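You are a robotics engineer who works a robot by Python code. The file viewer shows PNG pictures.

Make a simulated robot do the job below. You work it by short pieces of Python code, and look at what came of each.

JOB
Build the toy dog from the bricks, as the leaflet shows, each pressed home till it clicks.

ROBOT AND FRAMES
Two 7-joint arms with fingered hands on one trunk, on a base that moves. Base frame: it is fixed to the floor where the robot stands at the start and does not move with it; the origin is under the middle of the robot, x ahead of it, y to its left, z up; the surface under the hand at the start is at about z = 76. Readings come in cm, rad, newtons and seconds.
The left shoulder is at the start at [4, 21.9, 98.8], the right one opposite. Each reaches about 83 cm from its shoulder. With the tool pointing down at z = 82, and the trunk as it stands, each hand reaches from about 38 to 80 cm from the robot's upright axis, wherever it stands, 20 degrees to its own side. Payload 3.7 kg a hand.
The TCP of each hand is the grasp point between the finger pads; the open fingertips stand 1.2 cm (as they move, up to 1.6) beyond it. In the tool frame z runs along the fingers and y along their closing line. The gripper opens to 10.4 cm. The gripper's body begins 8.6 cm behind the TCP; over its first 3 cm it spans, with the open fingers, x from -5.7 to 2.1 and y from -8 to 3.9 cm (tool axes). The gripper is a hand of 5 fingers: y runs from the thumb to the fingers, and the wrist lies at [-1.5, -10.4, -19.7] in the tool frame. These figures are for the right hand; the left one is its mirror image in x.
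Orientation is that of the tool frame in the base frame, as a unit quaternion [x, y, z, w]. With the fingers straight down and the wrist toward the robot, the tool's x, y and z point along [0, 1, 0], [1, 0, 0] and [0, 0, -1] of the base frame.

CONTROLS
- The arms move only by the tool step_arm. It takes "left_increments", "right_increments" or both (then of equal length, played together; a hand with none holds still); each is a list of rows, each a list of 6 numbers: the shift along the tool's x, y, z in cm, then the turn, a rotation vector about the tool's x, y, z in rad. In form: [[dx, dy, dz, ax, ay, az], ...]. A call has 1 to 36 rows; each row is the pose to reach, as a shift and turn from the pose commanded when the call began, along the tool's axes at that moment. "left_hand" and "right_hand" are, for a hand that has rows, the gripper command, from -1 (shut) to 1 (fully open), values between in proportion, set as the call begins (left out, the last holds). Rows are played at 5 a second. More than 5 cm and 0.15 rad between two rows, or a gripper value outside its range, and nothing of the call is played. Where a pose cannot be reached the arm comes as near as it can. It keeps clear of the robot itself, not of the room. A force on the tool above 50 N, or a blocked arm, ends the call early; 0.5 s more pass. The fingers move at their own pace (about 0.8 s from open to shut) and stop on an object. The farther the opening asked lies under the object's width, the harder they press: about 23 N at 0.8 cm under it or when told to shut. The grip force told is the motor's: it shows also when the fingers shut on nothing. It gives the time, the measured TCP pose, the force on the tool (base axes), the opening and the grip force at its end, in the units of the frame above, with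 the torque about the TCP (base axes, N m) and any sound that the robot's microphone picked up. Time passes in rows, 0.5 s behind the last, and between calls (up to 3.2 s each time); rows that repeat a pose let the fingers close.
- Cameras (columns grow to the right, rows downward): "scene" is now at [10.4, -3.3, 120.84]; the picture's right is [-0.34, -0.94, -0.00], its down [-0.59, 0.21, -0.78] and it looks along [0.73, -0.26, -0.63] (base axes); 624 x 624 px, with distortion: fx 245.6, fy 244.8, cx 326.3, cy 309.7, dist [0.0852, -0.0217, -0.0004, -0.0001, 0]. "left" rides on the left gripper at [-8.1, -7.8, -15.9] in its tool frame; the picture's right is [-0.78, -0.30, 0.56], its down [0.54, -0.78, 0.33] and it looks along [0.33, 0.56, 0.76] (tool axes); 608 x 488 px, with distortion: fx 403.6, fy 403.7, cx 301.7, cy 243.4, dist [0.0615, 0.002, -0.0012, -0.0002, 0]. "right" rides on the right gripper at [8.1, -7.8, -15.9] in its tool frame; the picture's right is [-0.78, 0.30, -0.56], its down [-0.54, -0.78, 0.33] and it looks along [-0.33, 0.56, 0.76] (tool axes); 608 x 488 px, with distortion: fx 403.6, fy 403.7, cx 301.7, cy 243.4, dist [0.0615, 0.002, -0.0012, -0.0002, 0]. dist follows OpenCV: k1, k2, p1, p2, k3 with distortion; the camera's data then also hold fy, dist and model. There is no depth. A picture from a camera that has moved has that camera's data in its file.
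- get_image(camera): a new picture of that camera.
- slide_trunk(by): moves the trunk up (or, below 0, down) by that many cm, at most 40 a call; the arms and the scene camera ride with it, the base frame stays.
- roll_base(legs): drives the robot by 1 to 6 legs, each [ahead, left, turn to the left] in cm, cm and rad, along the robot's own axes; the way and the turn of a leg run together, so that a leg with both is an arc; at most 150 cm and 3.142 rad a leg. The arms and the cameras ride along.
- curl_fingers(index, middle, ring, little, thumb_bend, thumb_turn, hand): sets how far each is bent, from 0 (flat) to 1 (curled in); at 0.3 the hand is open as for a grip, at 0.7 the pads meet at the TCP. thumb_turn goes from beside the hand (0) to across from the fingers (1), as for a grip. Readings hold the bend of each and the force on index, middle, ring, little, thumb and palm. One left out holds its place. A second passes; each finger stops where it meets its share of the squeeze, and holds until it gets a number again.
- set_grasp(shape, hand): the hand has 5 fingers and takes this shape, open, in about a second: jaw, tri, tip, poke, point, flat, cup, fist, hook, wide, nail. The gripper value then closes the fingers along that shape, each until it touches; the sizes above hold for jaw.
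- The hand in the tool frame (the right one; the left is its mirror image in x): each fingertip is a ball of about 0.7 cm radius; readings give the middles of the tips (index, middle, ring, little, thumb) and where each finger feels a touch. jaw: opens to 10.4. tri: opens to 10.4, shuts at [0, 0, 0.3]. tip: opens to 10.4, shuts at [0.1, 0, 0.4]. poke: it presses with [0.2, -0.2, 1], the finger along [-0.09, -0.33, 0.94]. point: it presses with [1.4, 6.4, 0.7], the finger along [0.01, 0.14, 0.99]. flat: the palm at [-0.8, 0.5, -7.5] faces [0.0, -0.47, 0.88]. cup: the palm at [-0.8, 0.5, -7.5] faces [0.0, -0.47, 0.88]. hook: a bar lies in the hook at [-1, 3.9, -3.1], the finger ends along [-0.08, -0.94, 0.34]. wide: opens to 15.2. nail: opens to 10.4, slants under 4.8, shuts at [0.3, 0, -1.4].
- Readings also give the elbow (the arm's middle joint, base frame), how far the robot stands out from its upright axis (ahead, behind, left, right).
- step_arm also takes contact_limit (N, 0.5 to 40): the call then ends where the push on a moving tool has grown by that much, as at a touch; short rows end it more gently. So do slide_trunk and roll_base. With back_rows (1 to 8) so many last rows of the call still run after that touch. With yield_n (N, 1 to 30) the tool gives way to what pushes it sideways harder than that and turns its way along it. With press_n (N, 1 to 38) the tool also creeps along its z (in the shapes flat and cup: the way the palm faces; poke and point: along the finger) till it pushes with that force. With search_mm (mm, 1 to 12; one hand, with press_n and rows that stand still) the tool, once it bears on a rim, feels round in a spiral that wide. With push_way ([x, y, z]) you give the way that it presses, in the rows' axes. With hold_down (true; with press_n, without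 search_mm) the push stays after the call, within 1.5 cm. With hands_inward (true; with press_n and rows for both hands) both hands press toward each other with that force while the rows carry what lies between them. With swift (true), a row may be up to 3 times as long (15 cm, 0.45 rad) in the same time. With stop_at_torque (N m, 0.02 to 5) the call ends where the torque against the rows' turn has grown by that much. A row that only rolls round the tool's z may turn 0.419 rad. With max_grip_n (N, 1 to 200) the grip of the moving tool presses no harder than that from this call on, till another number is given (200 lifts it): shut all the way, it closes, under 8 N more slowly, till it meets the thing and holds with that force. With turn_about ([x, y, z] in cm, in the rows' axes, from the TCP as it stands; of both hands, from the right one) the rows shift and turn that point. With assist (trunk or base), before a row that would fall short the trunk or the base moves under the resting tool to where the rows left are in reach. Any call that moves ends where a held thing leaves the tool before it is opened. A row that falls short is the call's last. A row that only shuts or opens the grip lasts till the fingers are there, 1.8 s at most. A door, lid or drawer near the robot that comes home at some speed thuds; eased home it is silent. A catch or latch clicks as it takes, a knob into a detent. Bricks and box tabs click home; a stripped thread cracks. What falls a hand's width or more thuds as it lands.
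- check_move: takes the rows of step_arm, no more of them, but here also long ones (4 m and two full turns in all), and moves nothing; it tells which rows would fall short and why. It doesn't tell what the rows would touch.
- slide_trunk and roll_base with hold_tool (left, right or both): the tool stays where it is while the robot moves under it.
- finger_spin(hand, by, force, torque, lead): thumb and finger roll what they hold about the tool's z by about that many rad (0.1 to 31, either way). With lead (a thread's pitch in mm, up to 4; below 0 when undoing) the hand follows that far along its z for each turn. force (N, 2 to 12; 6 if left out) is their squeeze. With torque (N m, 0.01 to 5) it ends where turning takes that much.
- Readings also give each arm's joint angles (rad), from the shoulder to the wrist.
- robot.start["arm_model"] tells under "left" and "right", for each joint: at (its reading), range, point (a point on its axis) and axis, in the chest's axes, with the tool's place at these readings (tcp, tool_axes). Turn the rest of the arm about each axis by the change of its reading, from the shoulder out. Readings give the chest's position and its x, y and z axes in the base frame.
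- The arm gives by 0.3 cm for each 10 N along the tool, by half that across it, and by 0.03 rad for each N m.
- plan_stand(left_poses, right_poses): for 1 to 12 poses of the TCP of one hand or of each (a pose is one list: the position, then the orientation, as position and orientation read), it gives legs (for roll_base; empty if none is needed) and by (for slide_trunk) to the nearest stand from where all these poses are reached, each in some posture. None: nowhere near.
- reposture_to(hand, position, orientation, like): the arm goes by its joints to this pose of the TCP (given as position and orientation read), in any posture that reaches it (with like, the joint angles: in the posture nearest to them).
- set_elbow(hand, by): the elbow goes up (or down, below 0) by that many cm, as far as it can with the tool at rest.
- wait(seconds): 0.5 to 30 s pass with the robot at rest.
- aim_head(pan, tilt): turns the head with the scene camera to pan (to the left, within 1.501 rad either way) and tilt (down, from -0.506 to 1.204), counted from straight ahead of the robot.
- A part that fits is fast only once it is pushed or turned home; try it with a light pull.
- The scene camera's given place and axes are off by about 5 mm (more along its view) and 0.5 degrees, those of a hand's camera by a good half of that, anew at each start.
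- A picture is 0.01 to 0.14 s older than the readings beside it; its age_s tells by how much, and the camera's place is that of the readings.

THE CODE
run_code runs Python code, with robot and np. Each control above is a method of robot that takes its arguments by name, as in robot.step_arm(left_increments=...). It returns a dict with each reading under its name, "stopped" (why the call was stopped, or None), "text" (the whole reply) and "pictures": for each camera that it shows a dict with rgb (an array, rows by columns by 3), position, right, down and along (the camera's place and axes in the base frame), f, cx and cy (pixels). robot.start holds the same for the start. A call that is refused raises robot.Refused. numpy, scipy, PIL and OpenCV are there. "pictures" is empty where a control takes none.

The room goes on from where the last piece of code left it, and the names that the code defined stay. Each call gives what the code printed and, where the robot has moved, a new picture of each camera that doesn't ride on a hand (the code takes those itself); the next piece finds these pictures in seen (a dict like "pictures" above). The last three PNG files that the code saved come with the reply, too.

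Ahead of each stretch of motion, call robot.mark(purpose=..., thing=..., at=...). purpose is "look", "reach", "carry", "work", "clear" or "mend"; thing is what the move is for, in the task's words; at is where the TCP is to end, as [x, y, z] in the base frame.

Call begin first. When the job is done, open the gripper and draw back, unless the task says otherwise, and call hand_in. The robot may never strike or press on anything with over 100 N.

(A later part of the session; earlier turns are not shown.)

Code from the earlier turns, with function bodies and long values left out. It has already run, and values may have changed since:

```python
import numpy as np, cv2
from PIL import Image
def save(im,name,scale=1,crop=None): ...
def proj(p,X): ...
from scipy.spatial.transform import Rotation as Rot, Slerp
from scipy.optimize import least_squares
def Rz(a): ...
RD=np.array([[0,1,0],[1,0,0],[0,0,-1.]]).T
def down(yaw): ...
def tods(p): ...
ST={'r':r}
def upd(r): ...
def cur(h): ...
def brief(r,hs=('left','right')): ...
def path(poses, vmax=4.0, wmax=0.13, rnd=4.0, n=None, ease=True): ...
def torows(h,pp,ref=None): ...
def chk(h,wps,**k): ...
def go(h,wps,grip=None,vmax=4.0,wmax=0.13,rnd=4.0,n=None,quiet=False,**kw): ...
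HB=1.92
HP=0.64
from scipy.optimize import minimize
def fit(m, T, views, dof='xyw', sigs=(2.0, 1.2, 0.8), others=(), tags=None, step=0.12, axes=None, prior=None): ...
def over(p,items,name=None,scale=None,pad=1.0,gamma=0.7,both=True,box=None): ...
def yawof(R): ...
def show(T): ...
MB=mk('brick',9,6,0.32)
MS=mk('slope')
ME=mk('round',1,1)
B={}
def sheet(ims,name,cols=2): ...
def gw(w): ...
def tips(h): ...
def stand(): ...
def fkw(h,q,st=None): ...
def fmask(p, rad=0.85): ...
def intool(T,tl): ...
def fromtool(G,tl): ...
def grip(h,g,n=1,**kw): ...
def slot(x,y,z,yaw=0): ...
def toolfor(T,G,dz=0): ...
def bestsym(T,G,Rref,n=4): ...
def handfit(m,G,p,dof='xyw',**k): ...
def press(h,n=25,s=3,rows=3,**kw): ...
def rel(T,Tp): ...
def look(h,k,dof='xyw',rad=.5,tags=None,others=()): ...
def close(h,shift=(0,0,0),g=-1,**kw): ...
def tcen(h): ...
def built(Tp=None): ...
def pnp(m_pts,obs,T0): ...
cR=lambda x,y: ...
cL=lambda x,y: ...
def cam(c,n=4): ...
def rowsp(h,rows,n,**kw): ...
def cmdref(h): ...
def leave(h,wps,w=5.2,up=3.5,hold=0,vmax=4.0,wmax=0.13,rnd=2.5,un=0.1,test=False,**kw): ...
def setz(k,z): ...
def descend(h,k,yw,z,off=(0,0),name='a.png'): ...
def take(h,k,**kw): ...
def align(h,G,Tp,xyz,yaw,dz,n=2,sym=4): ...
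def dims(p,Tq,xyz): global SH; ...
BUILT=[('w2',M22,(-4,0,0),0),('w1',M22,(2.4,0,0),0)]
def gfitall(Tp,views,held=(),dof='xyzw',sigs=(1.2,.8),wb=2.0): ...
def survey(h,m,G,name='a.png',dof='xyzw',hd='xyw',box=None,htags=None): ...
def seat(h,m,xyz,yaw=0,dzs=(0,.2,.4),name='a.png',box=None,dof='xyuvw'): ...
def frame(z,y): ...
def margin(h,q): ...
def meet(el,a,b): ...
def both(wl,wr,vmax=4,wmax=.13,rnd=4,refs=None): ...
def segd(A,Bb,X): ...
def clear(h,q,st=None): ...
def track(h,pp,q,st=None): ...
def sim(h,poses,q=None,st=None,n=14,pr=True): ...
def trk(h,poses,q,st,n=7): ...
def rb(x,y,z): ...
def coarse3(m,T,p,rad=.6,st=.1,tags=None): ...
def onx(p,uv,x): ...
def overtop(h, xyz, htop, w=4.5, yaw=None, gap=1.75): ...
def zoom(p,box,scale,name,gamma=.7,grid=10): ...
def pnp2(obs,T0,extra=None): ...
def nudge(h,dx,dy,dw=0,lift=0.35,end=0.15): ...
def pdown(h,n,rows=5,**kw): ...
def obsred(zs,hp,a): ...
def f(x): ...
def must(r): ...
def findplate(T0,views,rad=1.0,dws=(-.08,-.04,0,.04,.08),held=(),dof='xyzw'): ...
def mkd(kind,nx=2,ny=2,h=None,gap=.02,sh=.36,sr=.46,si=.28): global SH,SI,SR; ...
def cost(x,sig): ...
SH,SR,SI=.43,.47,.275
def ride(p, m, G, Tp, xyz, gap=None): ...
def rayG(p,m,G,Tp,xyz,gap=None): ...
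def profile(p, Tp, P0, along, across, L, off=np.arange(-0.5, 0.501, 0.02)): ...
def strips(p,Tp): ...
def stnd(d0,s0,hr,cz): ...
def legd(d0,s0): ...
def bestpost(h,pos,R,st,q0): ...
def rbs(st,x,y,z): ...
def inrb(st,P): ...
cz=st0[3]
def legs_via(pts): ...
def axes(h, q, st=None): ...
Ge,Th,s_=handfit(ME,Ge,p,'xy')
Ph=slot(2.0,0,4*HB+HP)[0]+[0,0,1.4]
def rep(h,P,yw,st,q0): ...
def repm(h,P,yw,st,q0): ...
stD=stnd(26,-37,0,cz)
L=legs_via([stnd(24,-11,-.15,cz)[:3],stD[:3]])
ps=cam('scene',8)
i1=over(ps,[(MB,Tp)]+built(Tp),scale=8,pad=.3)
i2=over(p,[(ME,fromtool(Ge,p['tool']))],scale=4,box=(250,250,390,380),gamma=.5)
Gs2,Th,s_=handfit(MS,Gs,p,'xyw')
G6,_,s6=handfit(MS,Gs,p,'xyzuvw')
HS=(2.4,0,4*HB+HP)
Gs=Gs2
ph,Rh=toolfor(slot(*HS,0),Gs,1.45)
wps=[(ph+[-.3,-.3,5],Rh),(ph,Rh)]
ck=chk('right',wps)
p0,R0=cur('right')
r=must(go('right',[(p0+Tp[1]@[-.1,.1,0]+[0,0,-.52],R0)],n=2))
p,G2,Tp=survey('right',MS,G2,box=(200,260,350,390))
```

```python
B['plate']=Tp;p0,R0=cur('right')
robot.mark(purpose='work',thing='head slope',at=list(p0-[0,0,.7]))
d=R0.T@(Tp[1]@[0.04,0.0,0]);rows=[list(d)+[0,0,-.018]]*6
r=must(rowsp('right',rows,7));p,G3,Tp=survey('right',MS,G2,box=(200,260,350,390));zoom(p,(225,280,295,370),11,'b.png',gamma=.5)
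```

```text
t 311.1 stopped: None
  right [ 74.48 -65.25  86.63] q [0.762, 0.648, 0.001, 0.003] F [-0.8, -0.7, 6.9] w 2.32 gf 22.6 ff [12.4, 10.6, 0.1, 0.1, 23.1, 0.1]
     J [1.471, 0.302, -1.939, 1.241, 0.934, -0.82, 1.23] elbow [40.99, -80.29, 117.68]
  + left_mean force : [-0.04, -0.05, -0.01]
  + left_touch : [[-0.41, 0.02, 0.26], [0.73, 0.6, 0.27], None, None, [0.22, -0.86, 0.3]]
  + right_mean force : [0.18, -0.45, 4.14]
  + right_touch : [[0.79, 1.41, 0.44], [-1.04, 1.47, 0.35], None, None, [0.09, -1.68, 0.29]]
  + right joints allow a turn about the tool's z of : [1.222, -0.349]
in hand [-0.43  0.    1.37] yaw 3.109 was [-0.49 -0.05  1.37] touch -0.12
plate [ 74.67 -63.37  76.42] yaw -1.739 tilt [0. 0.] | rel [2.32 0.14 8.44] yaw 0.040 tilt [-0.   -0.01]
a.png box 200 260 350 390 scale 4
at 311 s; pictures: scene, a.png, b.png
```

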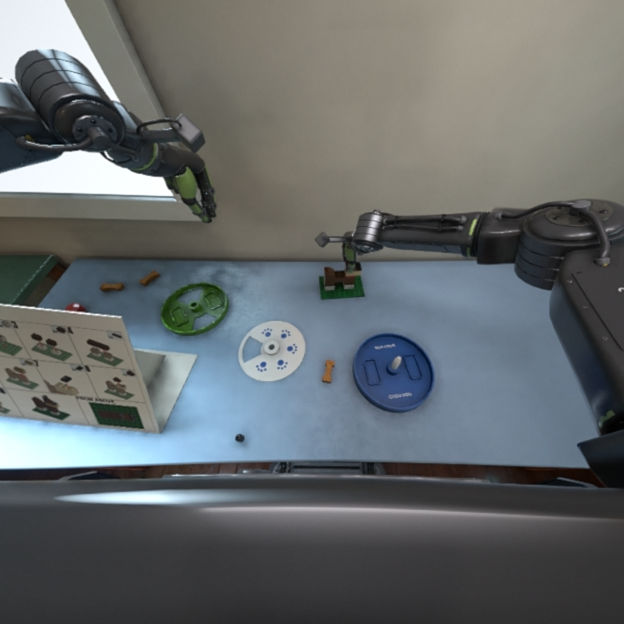

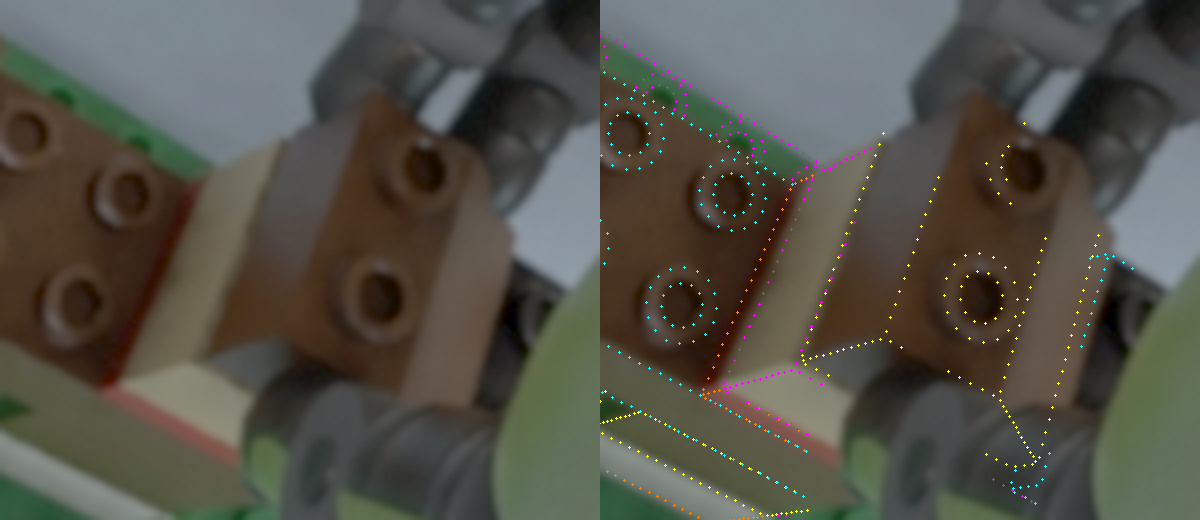

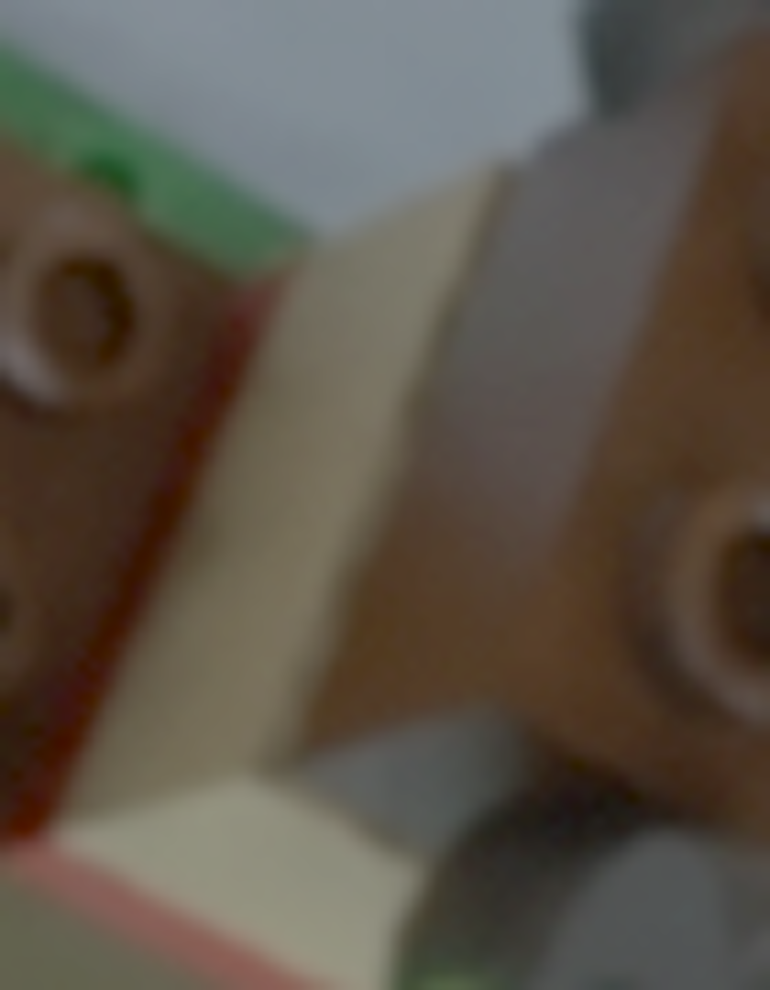

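```python
B['plate']=Tp
r=pdown('right',26,rows=7);p=fmask(cam('right',6));zoom(p,(190,250,350,400),6,'a.png',gamma=.55);print(tips('right'))
```

```text
t 312.7 stopped: None
  right [ 74.58 -65.37  86.05] q [0.762, 0.648, 0.004, 0.003] F [-4.5, -3.0, 24.2] w 2.48 gf 22.9 ff [12.6, 9.7, 0.1, 0.1, 26.8, 0.0]
     J [1.45, 0.291, -1.932, 1.204, 0.932, -0.799, 1.215] elbow [41.31, -80.38, 117.45]
  + left_mean force : [-0.04, -0.02, -0.11]
  + left_touch : [[-0.31, 0.11, 0.27], [0.68, 0.68, 0.3], None, None, [0.08, -0.91, 0.28]]
  + right_mean force : [-3.43, -1.57, 19.58]
  + right_touch : [[0.91, 1.29, 0.32], [-0.8, 1.29, 0.23], None, None, [0.0, -1.85, 0.35]]
  + right joints allow a turn about the tool's z of : [1.222, -0.349]
  + heard : click
[[ 0.87  1.78  0.3 ]
 [-0.83  1.73  0.22]
 [-2.54 -0.49 -6.58]
 [-3.71 -0.65 -7.05]
 [-0.05 -2.27  0.26]]
at 313 s; pictures: scene, a.png
```

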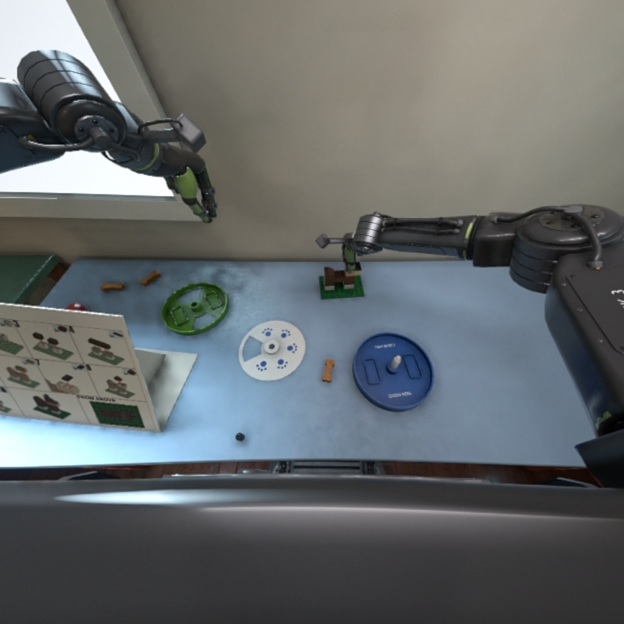

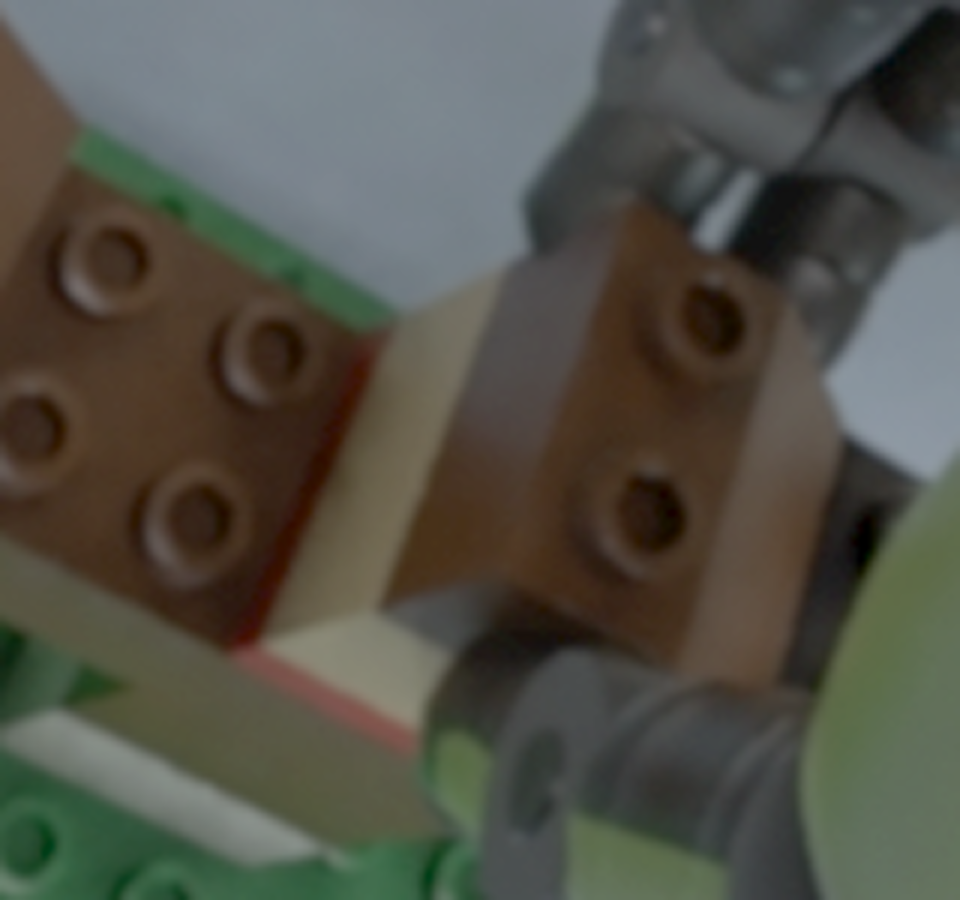

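```python
BUILT.append(('s2',MS,HS,0))
T1,s_=fit(ME,B['e1'],[ps],'xy',sigs=(1.2,.8));print(show(T1),s_);B['e1']=T1
Rq=down(1.15);c1=np.r_[T1[0][:2],77.75]-Rq@[0,.1,0];p0,R0=cur('right')
wps=[(np.array([55,-47,91.]),down(.6)),(c1+[0,0,7],Rq),(c1+[0,0,3.8],Rq)]
pp=path([(p0,R0),(p0+[0,0,4.5],R0)]+wps+[(c1,Rq)],n=24,ease=False);e,m_,Q=track('right',pp,np.array(ST['r']['right_joint angles']));print(e,m_,np.array([clear('right',q_) for q_ in Q]).min(0),Q[-1],[tods(x).round(0) for x in fkw('right',Q[-1])[2][1::2]])
robot.mark(purpose='reach',thing='near black ear',at=list(c1))
c=robot.check_move(right_increments=torows('right',pp));print(c['text'])
assert 'every row' in c['text']
r=must(leave('right',wps,w=4.6,up=4.5,hold=1,rnd=4))
p,T=look('right','e1',dof='xy',rad=.9);B['e1']=T;over(p,[(ME,T)],'a.png',scale=7,pad=2.0,gamma=.5);print(tips('right'))
```

```text
[ 37.45 -28.58  76.12] yaw 0.000 tilt [0. 0.] 0.34448859107271435
2.6455915762700663e-05 0.21290497997057936 [15.6   2.25 14.89] [ 1.17 -0.19 -2.16  1.8   0.41 -0.83  1.14] [array([ 30., -59., 122.]), array([ 58., -51., 109.]), array([ 43., -28.,  97.])]
every row is in reach
right fingertips at the last pose, as now bent (base frame): [[36.8, -26.8, 76.1], [38.4, -27.5, 76.2], [39.1, -30.1, 83.0], [40.2, -30.7, 83.5], [36.0, -30.8, 76.1]]
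t 317.1 stopped: None
  right [ 36.98 -28.8   81.8 ] q [0.205, 0.979, -0.001, -0.004] F [0.5, 0.4, -0.4] w 4.65 gf 0.0 ff [0.1, 0.0, 0.1, 0.0, 0.1, 0.0]
     J [0.99, -0.077, -1.888, 1.911, 0.501, -1.054, 0.796] elbow [39.9, -67.7, 103.66]
  + left_touch : [[-0.32, 0.11, 0.38], [0.68, 0.69, 0.43], None, None, [0.14, -0.78, 0.35]]
  + right joints allow a turn about the tool's z of : [0.349, -1.571]
e1 [ 37.35 -28.52  76.12] yaw 0.000 tilt [0. 0.] score 0.251 moved [-0.1   0.06  0.  ] in tool [-0.27  0.43  5.68]
a.png box 215 298 294 369 scale 7
[[ 1.01  2.96  0.34]
 [-0.83  3.05  0.46]
 [-2.55 -0.76 -5.61]
 [-3.66 -0.83 -6.2 ]
 [-0.01 -3.12  0.34]]
at 317 s; pictures: scene, a.png
```

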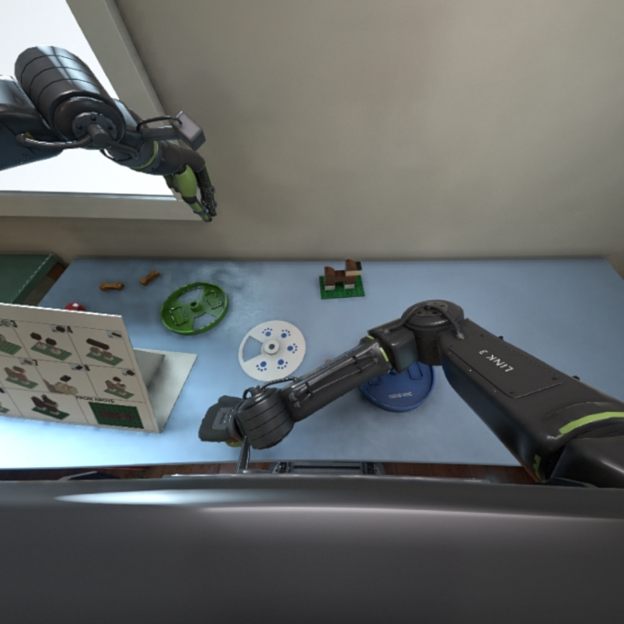

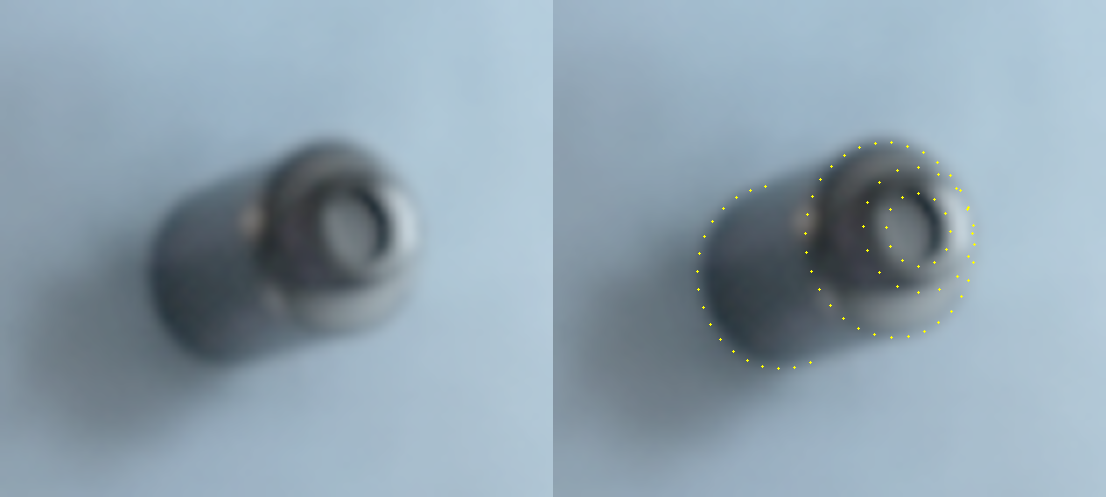

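```python
p=cam('left',14);mp=zoom(p,(280,285,350,340),20,'a.png',gamma=.4);pE=p
im=np.array(Image.open('a.png'));
def drawc(im,p,T,box,sc,col=(255,255,0)):
    for r_,z_ in((.74,0),(.74,HB),(SR,HB+SH),(SI,HB+SH)):
        k=np.arange(40)*np.pi/20;X=np.c_[r_*np.cos(k),r_*np.sin(k),np.full(40,z_)]@T[1].T+T[0]
        for u in proj(p,X): cv2.circle(im,(int((u[0]-box[0]+.5)*sc-.5),int((u[1]-box[1]+.5)*sc-.5)),2,col,-1)
drawc(im,p,fromtool(Ge,p['tool']),(280,285),20);save(im,'a.png');print(show(Ge))
```

```text
[0.16 0.04 1.68] yaw 2.473 tilt [ 0.   -0.01]
at 317 s; pictures: a.png
```

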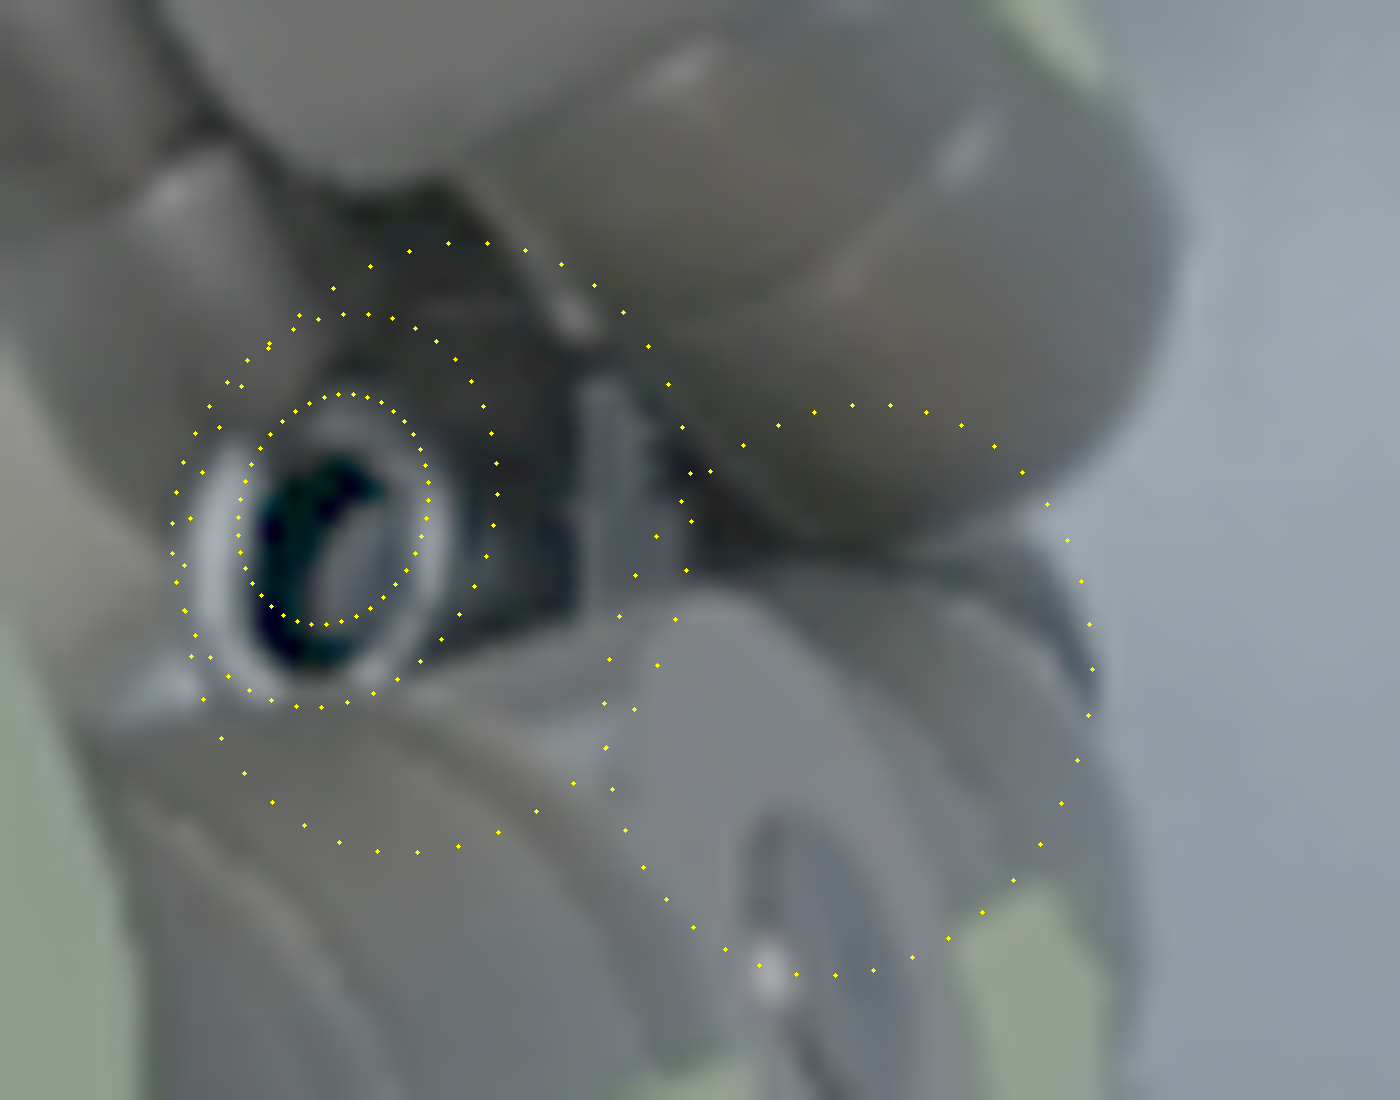

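```python
def earfit(p,hole,rim,G0,zt=None,ptilt=6.0):
    tl=p['tool'];k=np.arange(120)*np.pi/60
    def mkG(x): return (np.array([x[0],x[1],G0[0][2] if zt is None else zt]),Rot.from_rotvec([x[2],x[3],0]).as_matrix()@np.diag([1,-1,-1.]))
    def f(x):
        T=fromtool(mkG(x),tl);r_=list(2*(proj(p,T[0]+T[1]@[0,0,HB+SH])[0]-hole))
        U=proj(p,np.c_[.72*np.cos(k),.72*np.sin(k),0*k]@T[1].T+T[0]);c_=U.mean(0)
        for u in rim:
            j=np.argmax(((U-c_)/np.linalg.norm(U-c_,axis=1,keepdims=True))@((u-c_)/np.linalg.norm(u-c_)));r_.append(np.linalg.norm(u-c_)-np.linalg.norm(U[j]-c_))
        return np.r_[r_,ptilt*x[2],ptilt*x[3]]
    s=least_squares(f,[G0[0][0],G0[0][1],0,0],diff_step=None,x_scale=.1,method='lm') if False else minimize(lambda x:(f(x)**2).sum(),[G0[0][0],G0[0][1],0,0],method='Nelder-Mead',options=dict(initial_simplex=np.vstack([np.r_[G0[0][:2],0,0],np.r_[G0[0][:2],0,0]+np.eye(4)*.05]),xatol=1e-3,fatol=1e-4))
    return mkG(s.x),f(s.x)
Ge2,res_=earfit(pE,np.array(mp(325,565)),[np.array(mp(*u)) for u in[(1028,528),(1060,585),(1085,640),(1100,700)]],Ge,zt=1.75);print(show(Ge2),res_.round(2))
ES1=(1.6,-.8,5*HB+HP);ES2=(1.6,.8,5*HB+HP);B['plate']=(np.array([74.6,-63.4,76.15]),Rz(-1.743))
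def eartool(G,xyz,yaw,dz):
    R=down(yaw);ax=R@G[1][:,2];w_=np.cross(ax,[0,0,1]);R=Rot.from_rotvec(w_).as_matrix()@R
    return slot(*xyz)[0]-R@G[0]+[0,0,dz],R
ph,Rh=eartool(Ge2,ES1,-.5,1.2);print(ph)
Rq=down(1.15);c1=np.r_[B['e1'][0][:2],77.75]-Rq@[0.05,.1,0]
wl=[(ph+[0,1,6],Rh),(ph,Rh)];wr=[(c1+[0,0,2.4],Rq),(c1,Rq)]
sim('left',[cur('left')]+wl,n=20);a_=both(wl,wr,vmax=3.6);ck=robot.check_move(**a_);print(len(a_['left_increments']),ck['text'])
```

```text
[ 0.21 -0.06  1.75] yaw -0.000 tilt [0.03 0.  ] [ 0.02  0.01 -0.04 -0.25 -0.01  0.33  0.01 -0.16]
[ 73.46 -65.09  89.73]
left err 0.00 margin 0.38 clear leaflet/table/peg [14.83 14.27 24.93] q [ 1.49 -0.02 -1.89  1.02 -2.08  0.89 -2.05] elbow [ 61.96 -17.26 118.31]
13 every row is in reach
left fingertips at the last pose, as now bent (base frame): [[73.3, -66.1, 89.5], [74.8, -65.0, 89.4], [74.2, -62.9, 96.4], [74.5, -61.9, 97.0], [72.5, -64.7, 89.5]]
right fingertips at the last pose, as now bent (base frame): [[37.8, -25.4, 77.4], [39.4, -26.1, 77.4], [39.4, -30.2, 83.4], [40.4, -30.8, 84.0], [36.1, -31.3, 77.5]]
at 317 s; pictures: scene
```

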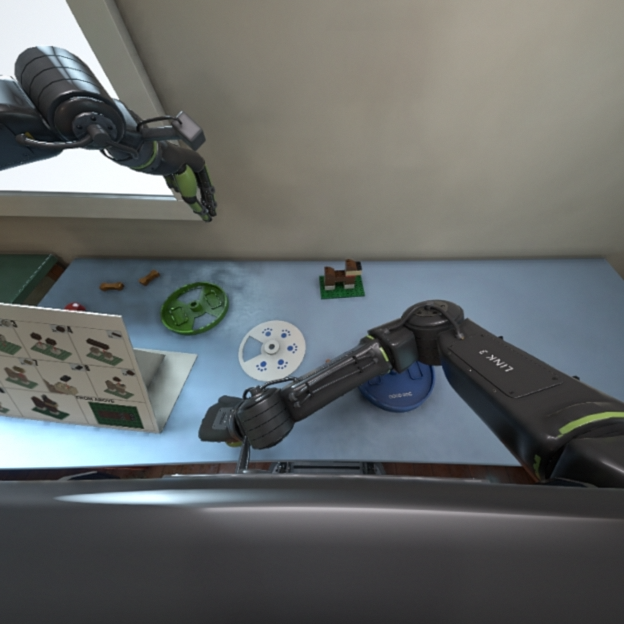

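```python
robot.mark(purpose='carry',thing='first black ear',at=list(ph-[0,0,1.2]))
r=upd(robot.step_arm(**a_,right_hand=gw(3.4)));brief(r);must(r)
pr2,T=look('right','e1',dof='xy',rad=.4);B['e1']=T;over(pr2,[(ME,T)],'b.png',scale=5,box=(200,230,370,400),gamma=.5);print(tips('right'))
p=fmask(cam('left',10));Th=fromtool(Ge2,p['tool']);Tp=findplate(B['plate'],[p],rad=.4,dws=(0,),held=[(ME,Th)]);print(show(Tp),'rel',show(rel(Th,Tp)))
over(p,[(ME,Th),(MB,Tp)]+built(Tp),'a.png',scale=5,box=(250,240,430,420),gamma=.5)
```

```text
t 320.8 stopped: None
  left [ 73.39 -65.34  89.69] q [0.861, 0.509, 0.013, -0.004] F [-0.2, -0.7, -0.2] w 0.21 gf 7.8 ff [1.0, 6.9, 0.0, 0.0, 6.9, 0.0]
     J [1.496, -0.002, -1.888, 1.047, -2.098, 0.89, -2.033] elbow [55.47, -33.04, 118.33]
  right [ 37.59 -28.59  77.68] q [0.211, 0.977, -0.002, 0.0] F [-0.8, -0.3, -0.4] w 3.35 gf 0.0 ff [0.0, 0.0, 0.1, 0.0, 0.1, 0.1]
     J [0.712, -0.023, -1.758, 1.794, 0.393, -1.07, 0.532] elbow [34.15, -67.65, 97.49]
  + left_touch : [[-0.26, 0.12, 0.35], [0.73, 0.73, 0.45], None, None, [0.15, -0.76, 0.21]]
  + left joints allow a turn about the tool's z of : [0.524, -0.873]
  + right joints allow a turn about the tool's z of : [0.698, -1.396]
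e1 [ 37.52 -28.54  76.12] yaw 0.000 tilt [0. 0.] score 0.279 moved [ 0.17 -0.02  0.  ] in tool [0.08 0.02 1.56]
b.png box 200 230 370 400 scale 5
[[ 0.78  2.38  0.3 ]
 [-0.92  2.41  0.47]
 [-2.55 -0.76 -5.61]
 [-3.62 -0.76 -6.23]
 [ 0.05 -2.34  0.26]]
[ 74.57 -63.31  76.17] yaw -1.743 tilt [0. 0.] rel [ 1.94 -0.78 11.37] yaw 2.811 tilt [-0. -0.]
a.png box 250 240 430 420 scale 5
at 321 s; pictures: scene, b.png, a.png
```

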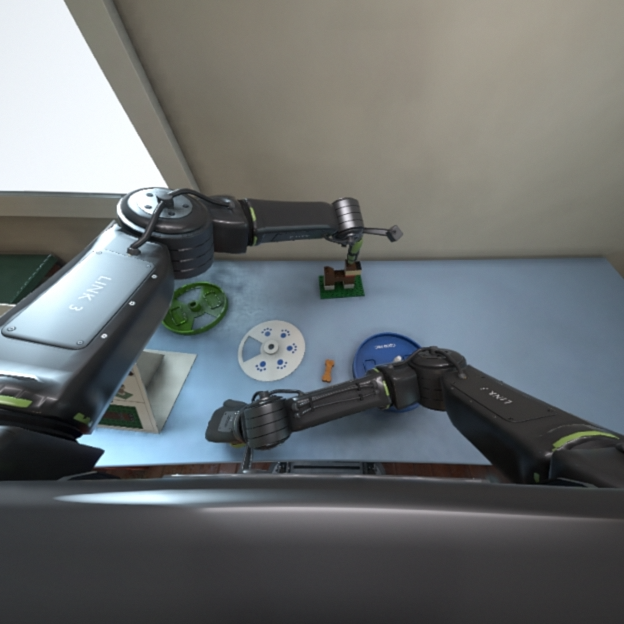

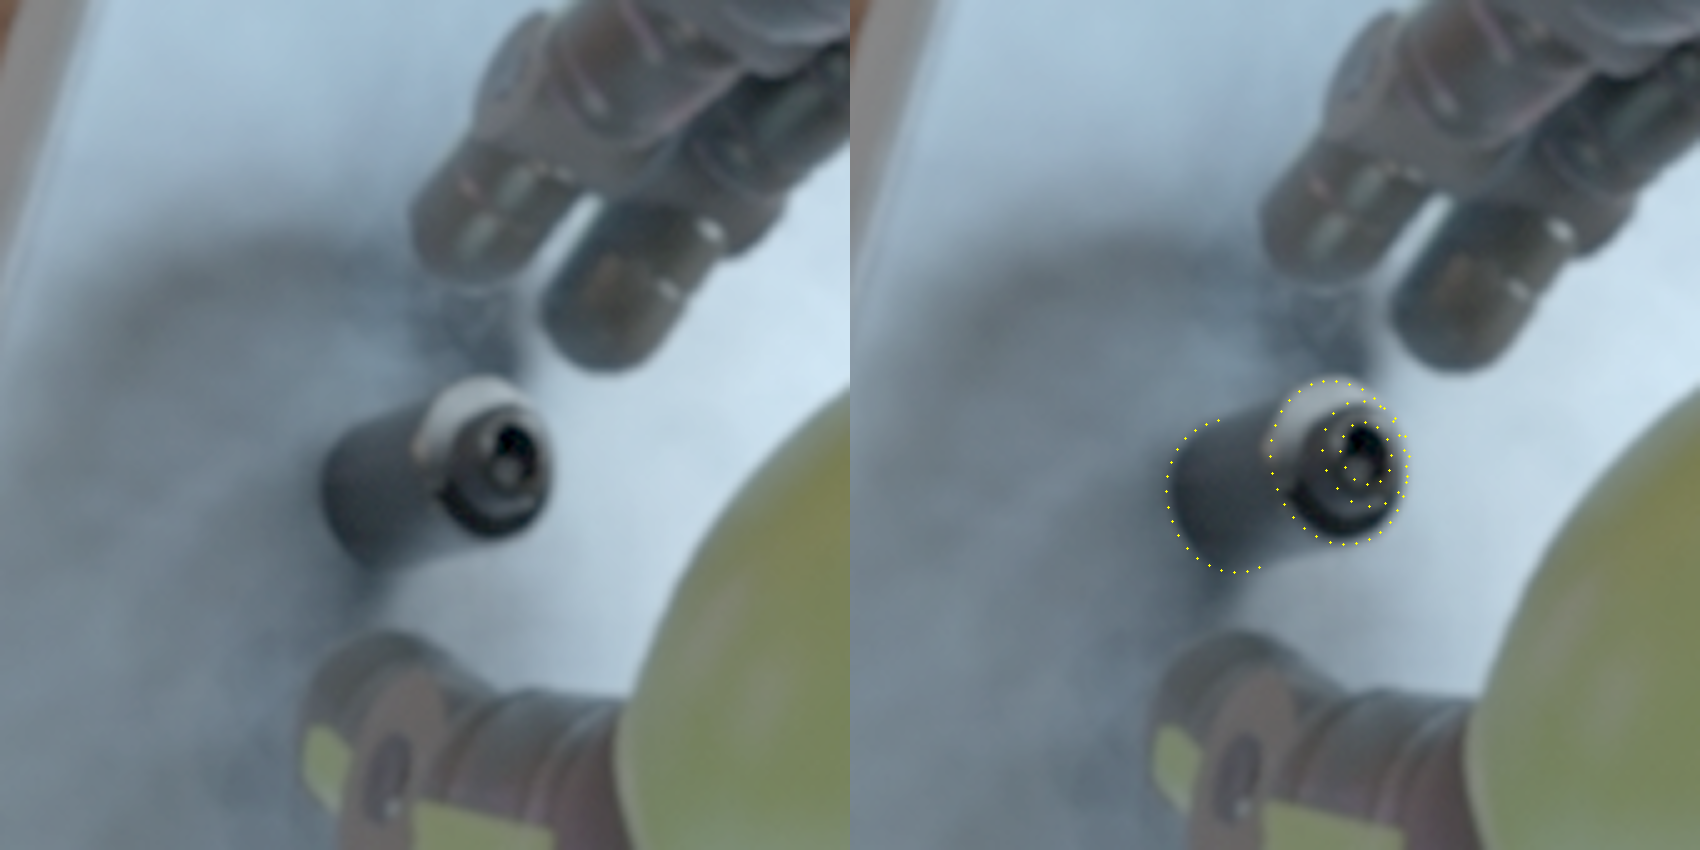

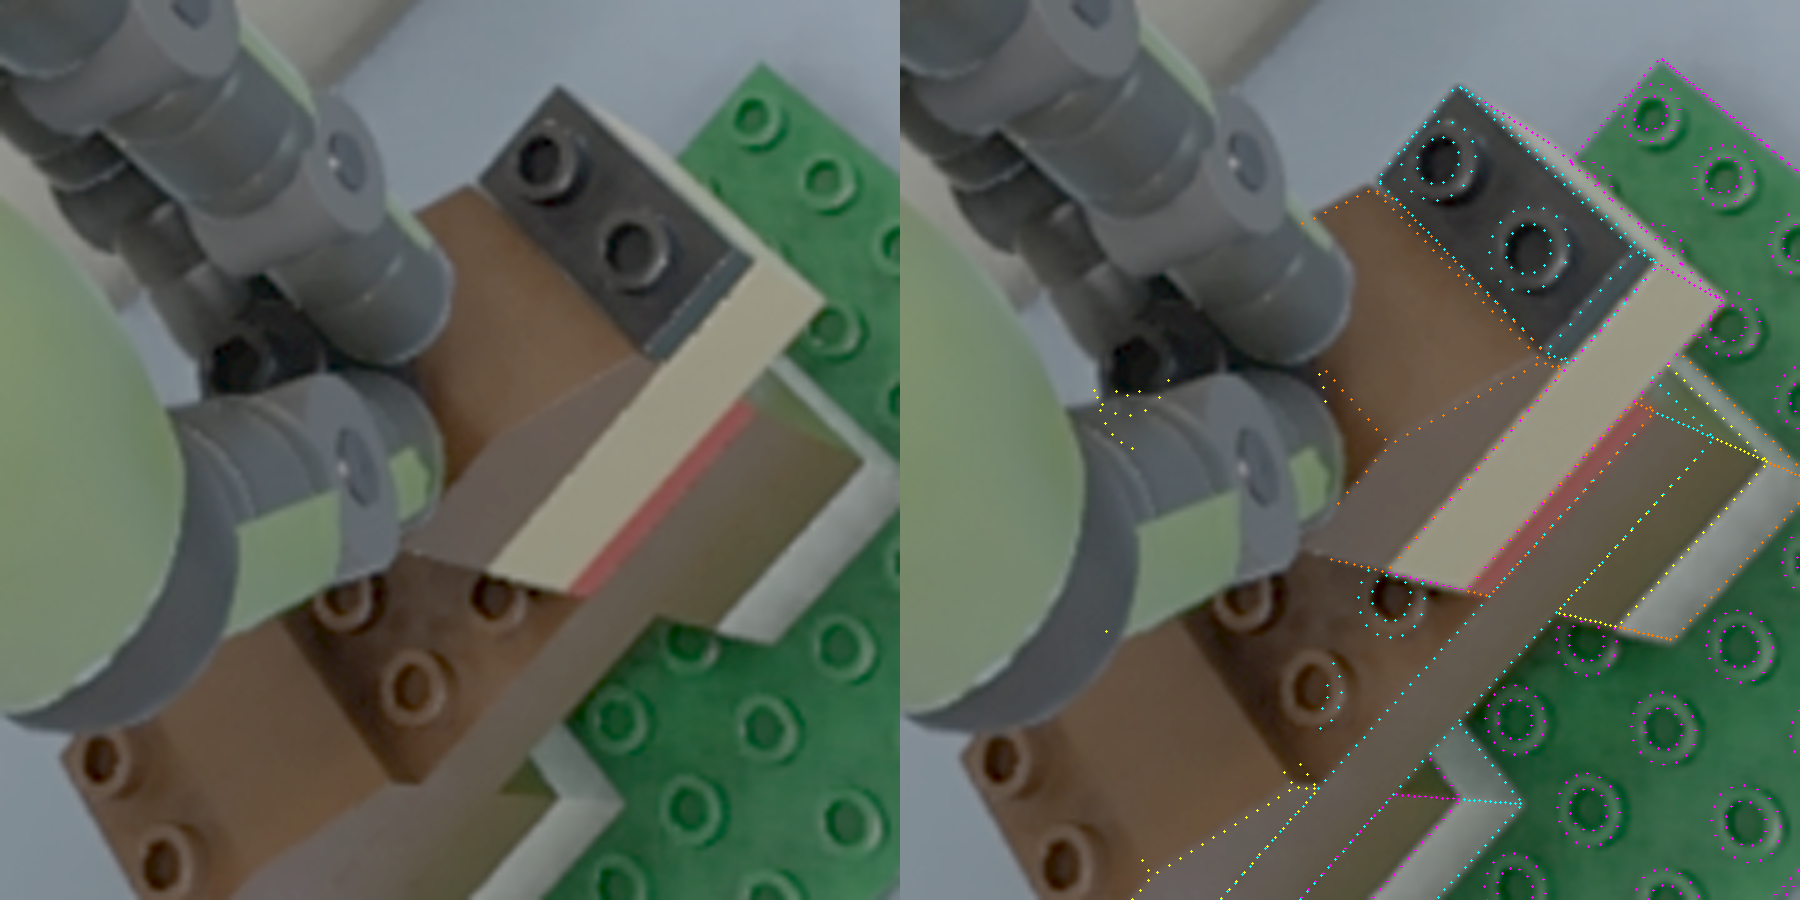

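```python
robot.mark(purpose='reach',thing='near black ear',at=list(cur('right')[0]))
r=upd(robot.step_arm(right_increments=[[0,0,0,0,0,0]],right_hand=-1,max_grip_n=7.5));brief(r);must(r);print(tips('right'),tips('left'))
pr2=cam('right',10);zoom(pr2,(250,285,330,350),12,'b.png',gamma=.45)
p=fmask(cam('left',14));mp=zoom(p,(280,285,350,340),20,'a.png',gamma=.4);im=np.array(Image.open('a.png'));drawc(im,p,fromtool(Ge2,p['tool']),(280,285),20);save(im,'a.png')
```

```text
t 322.3 stopped: None
  left [ 73.4  -65.35  89.7 ] q [0.861, 0.509, 0.013, -0.004] F [0.0, -0.6, -0.3] w 0.21 gf 7.8 ff [1.0, 7.0, 0.1, 0.1, 7.0, 0.0]
     J [1.496, -0.002, -1.888, 1.047, -2.098, 0.89, -2.033] elbow [55.47, -33.04, 118.33]
  right [ 37.58 -28.57  77.72] q [0.211, 0.977, -0.002, 0.0] F [-0.5, 0.4, 0.2] w 0.77 gf 5.0 ff [2.4, 1.5, 0.0, 0.1, 4.0, 0.0]
     J [0.712, -0.023, -1.758, 1.796, 0.393, -1.07, 0.532] elbow [34.15, -67.65, 97.49]
  + left_mean force : [-0.18, 0.12, -0.09]
  + left_touch : [[-0.37, 0.05, 0.41], [0.71, 0.74, 0.4], None, None, [0.09, -0.84, 0.27]]
  + right_mean force : [0.03, -0.12, 0.12]
  + right_touch : [[0.65, 0.61, 0.41], [-0.5, 0.43, 0.37], None, None, [0.19, -0.78, 0.35]]
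  + right joints allow a turn about the tool's z of : [0.698, -1.396]
[[ 0.89  0.96  0.42]
 [-0.89  0.87  0.37]
 [-2.55 -0.76 -5.61]
 [-3.69 -0.81 -6.24]
 [ 0.05 -1.37  0.3 ]] [[-0.78  0.31  0.42]
 [ 0.8   1.08  0.43]
 [ 2.62 -0.44 -6.51]
 [ 3.7  -0.63 -7.11]
 [-0.02 -1.1   0.31]]
at 322 s; pictures: scene, b.png, a.png
```

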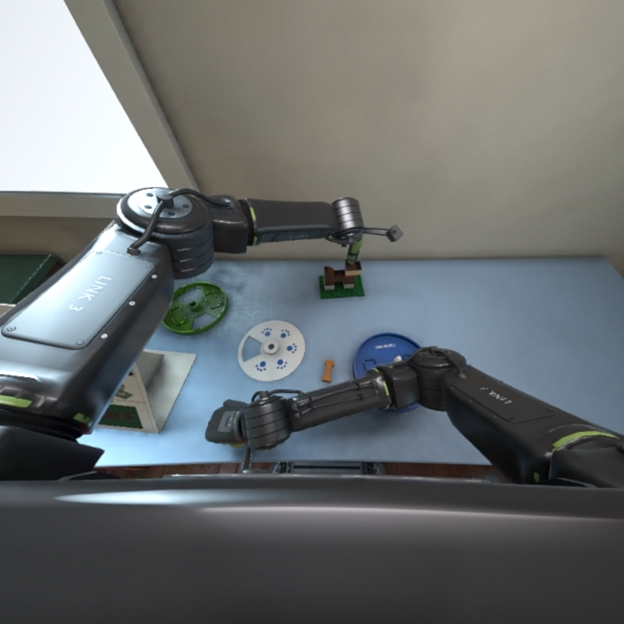

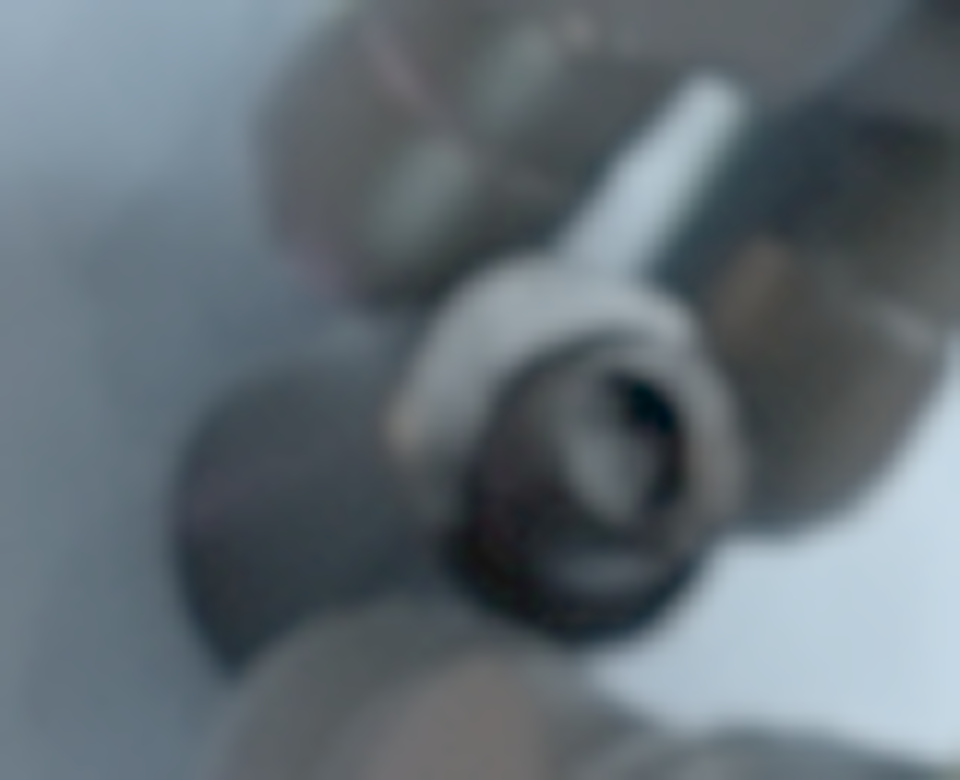

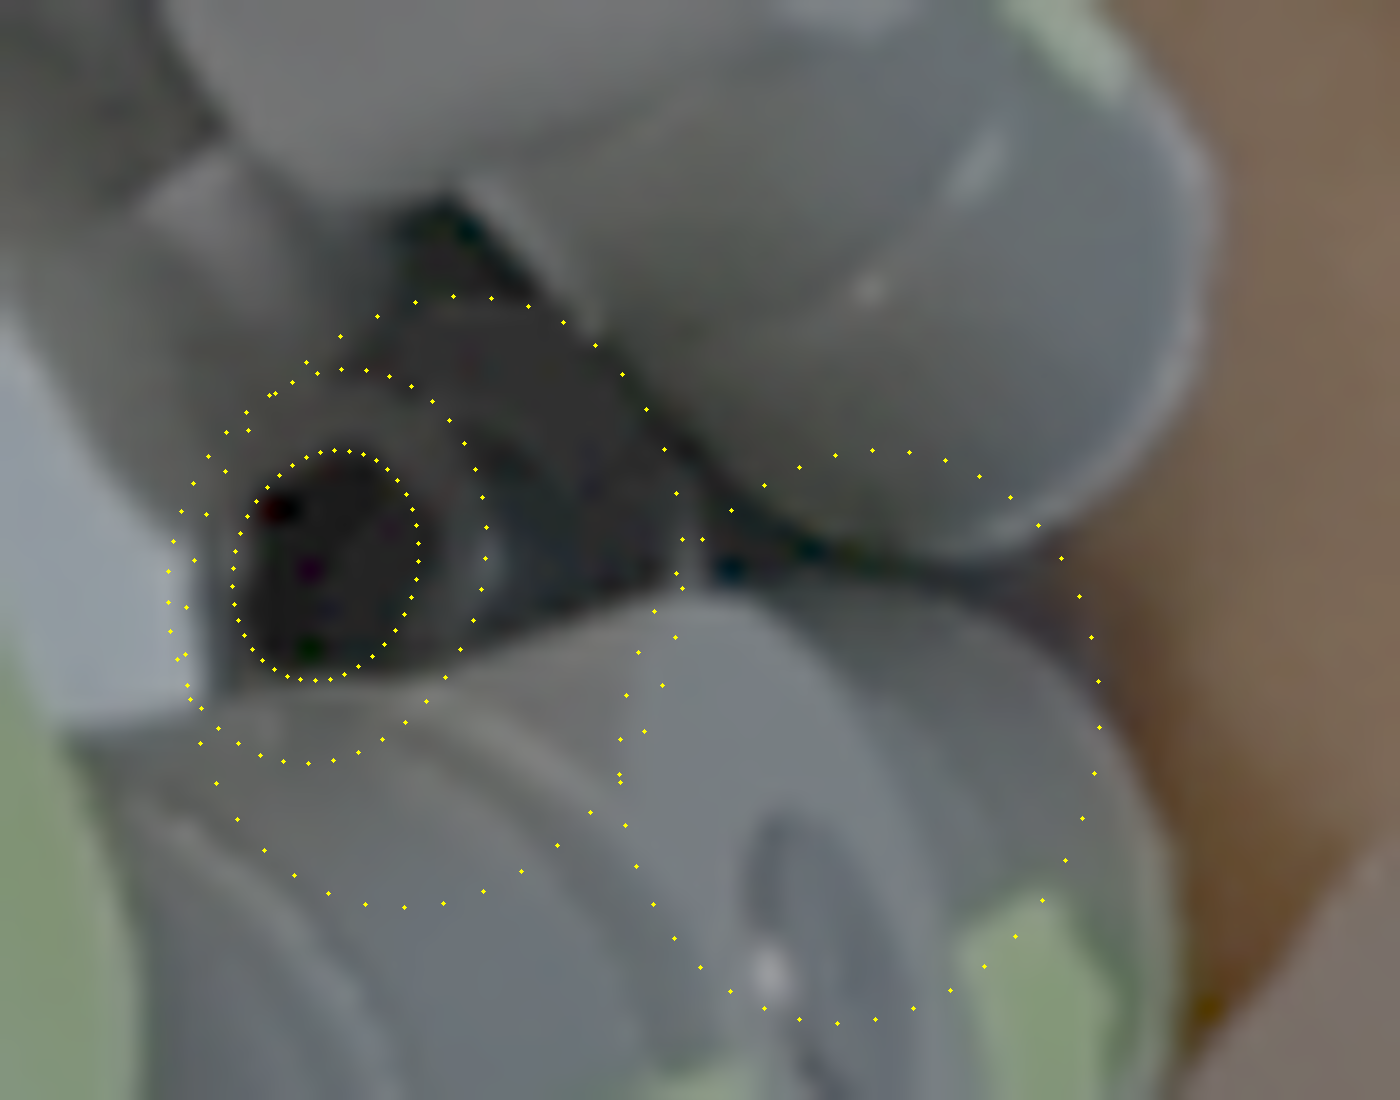

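```python
Ge2=(Ge2[0]+[-.02,0,0],Ge2[1])
def esurvey(h,G,box,name='a.png'):
    p=fmask(cam(h,10));Th=fromtool(G,p['tool']);T=findplate(B['plate'],[p],rad=.4,dws=(0,),held=[(ME,Th)]);print('plate',show(T),'rel',show(rel(Th,T)))
    x0,y0,x1,y1=box;sc=int(900/(x1-x0));o=over(p,[(ME,Th),(MB,T)]+built(T),scale=sc,box=box,gamma=.45);w=o.shape[1]//2;right=o[:,w:].copy();drawc(right,p,Th,box,sc,(255,0,0));save(np.hstack([o[:,:w],right]),name);return p,T,rel(Th,T)
B['plate']=Tp;p0,R0=cur('left');robot.mark(purpose='carry',thing='first black ear',at=list(p0+[0,.3,-1.1]))
r=must(go('left',[(p0+Tp[1]@[-.35,-.02,0]+[0,0,-.52],R0)],n=2));p,Tp,rl=esurvey('left',Ge2,(270,265,390,375))
```

```text
t 323.2 stopped: None
  left [ 73.38 -65.14  89.14] q [0.861, 0.509, 0.013, -0.004] F [0.4, 0.4, -0.4] w 0.21 gf 7.5 ff [1.0, 6.9, 0.0, 0.1, 7.0, 0.0]
     J [1.489, 0.007, -1.894, 1.054, -2.108, 0.881, -2.026] elbow [55.15, -32.61, 118.42]
  + left_touch : [[-0.3, 0.12, 0.45], [0.75, 0.65, 0.35], None, None, [0.09, -0.82, 0.33]]
  + right_touch : [[0.59, 0.61, 0.45], [-0.34, 0.42, 0.43], None, None, [0.08, -0.83, 0.24]]
  + left joints allow a turn about the tool's z of : [0.524, -0.873]
plate [ 74.52 -63.48  76.15] yaw -1.743 tilt [0. 0.] rel [ 1.59 -0.81 10.85] yaw 2.811 tilt [-0. -0.]
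at 323 s; pictures: scene, a.png
```

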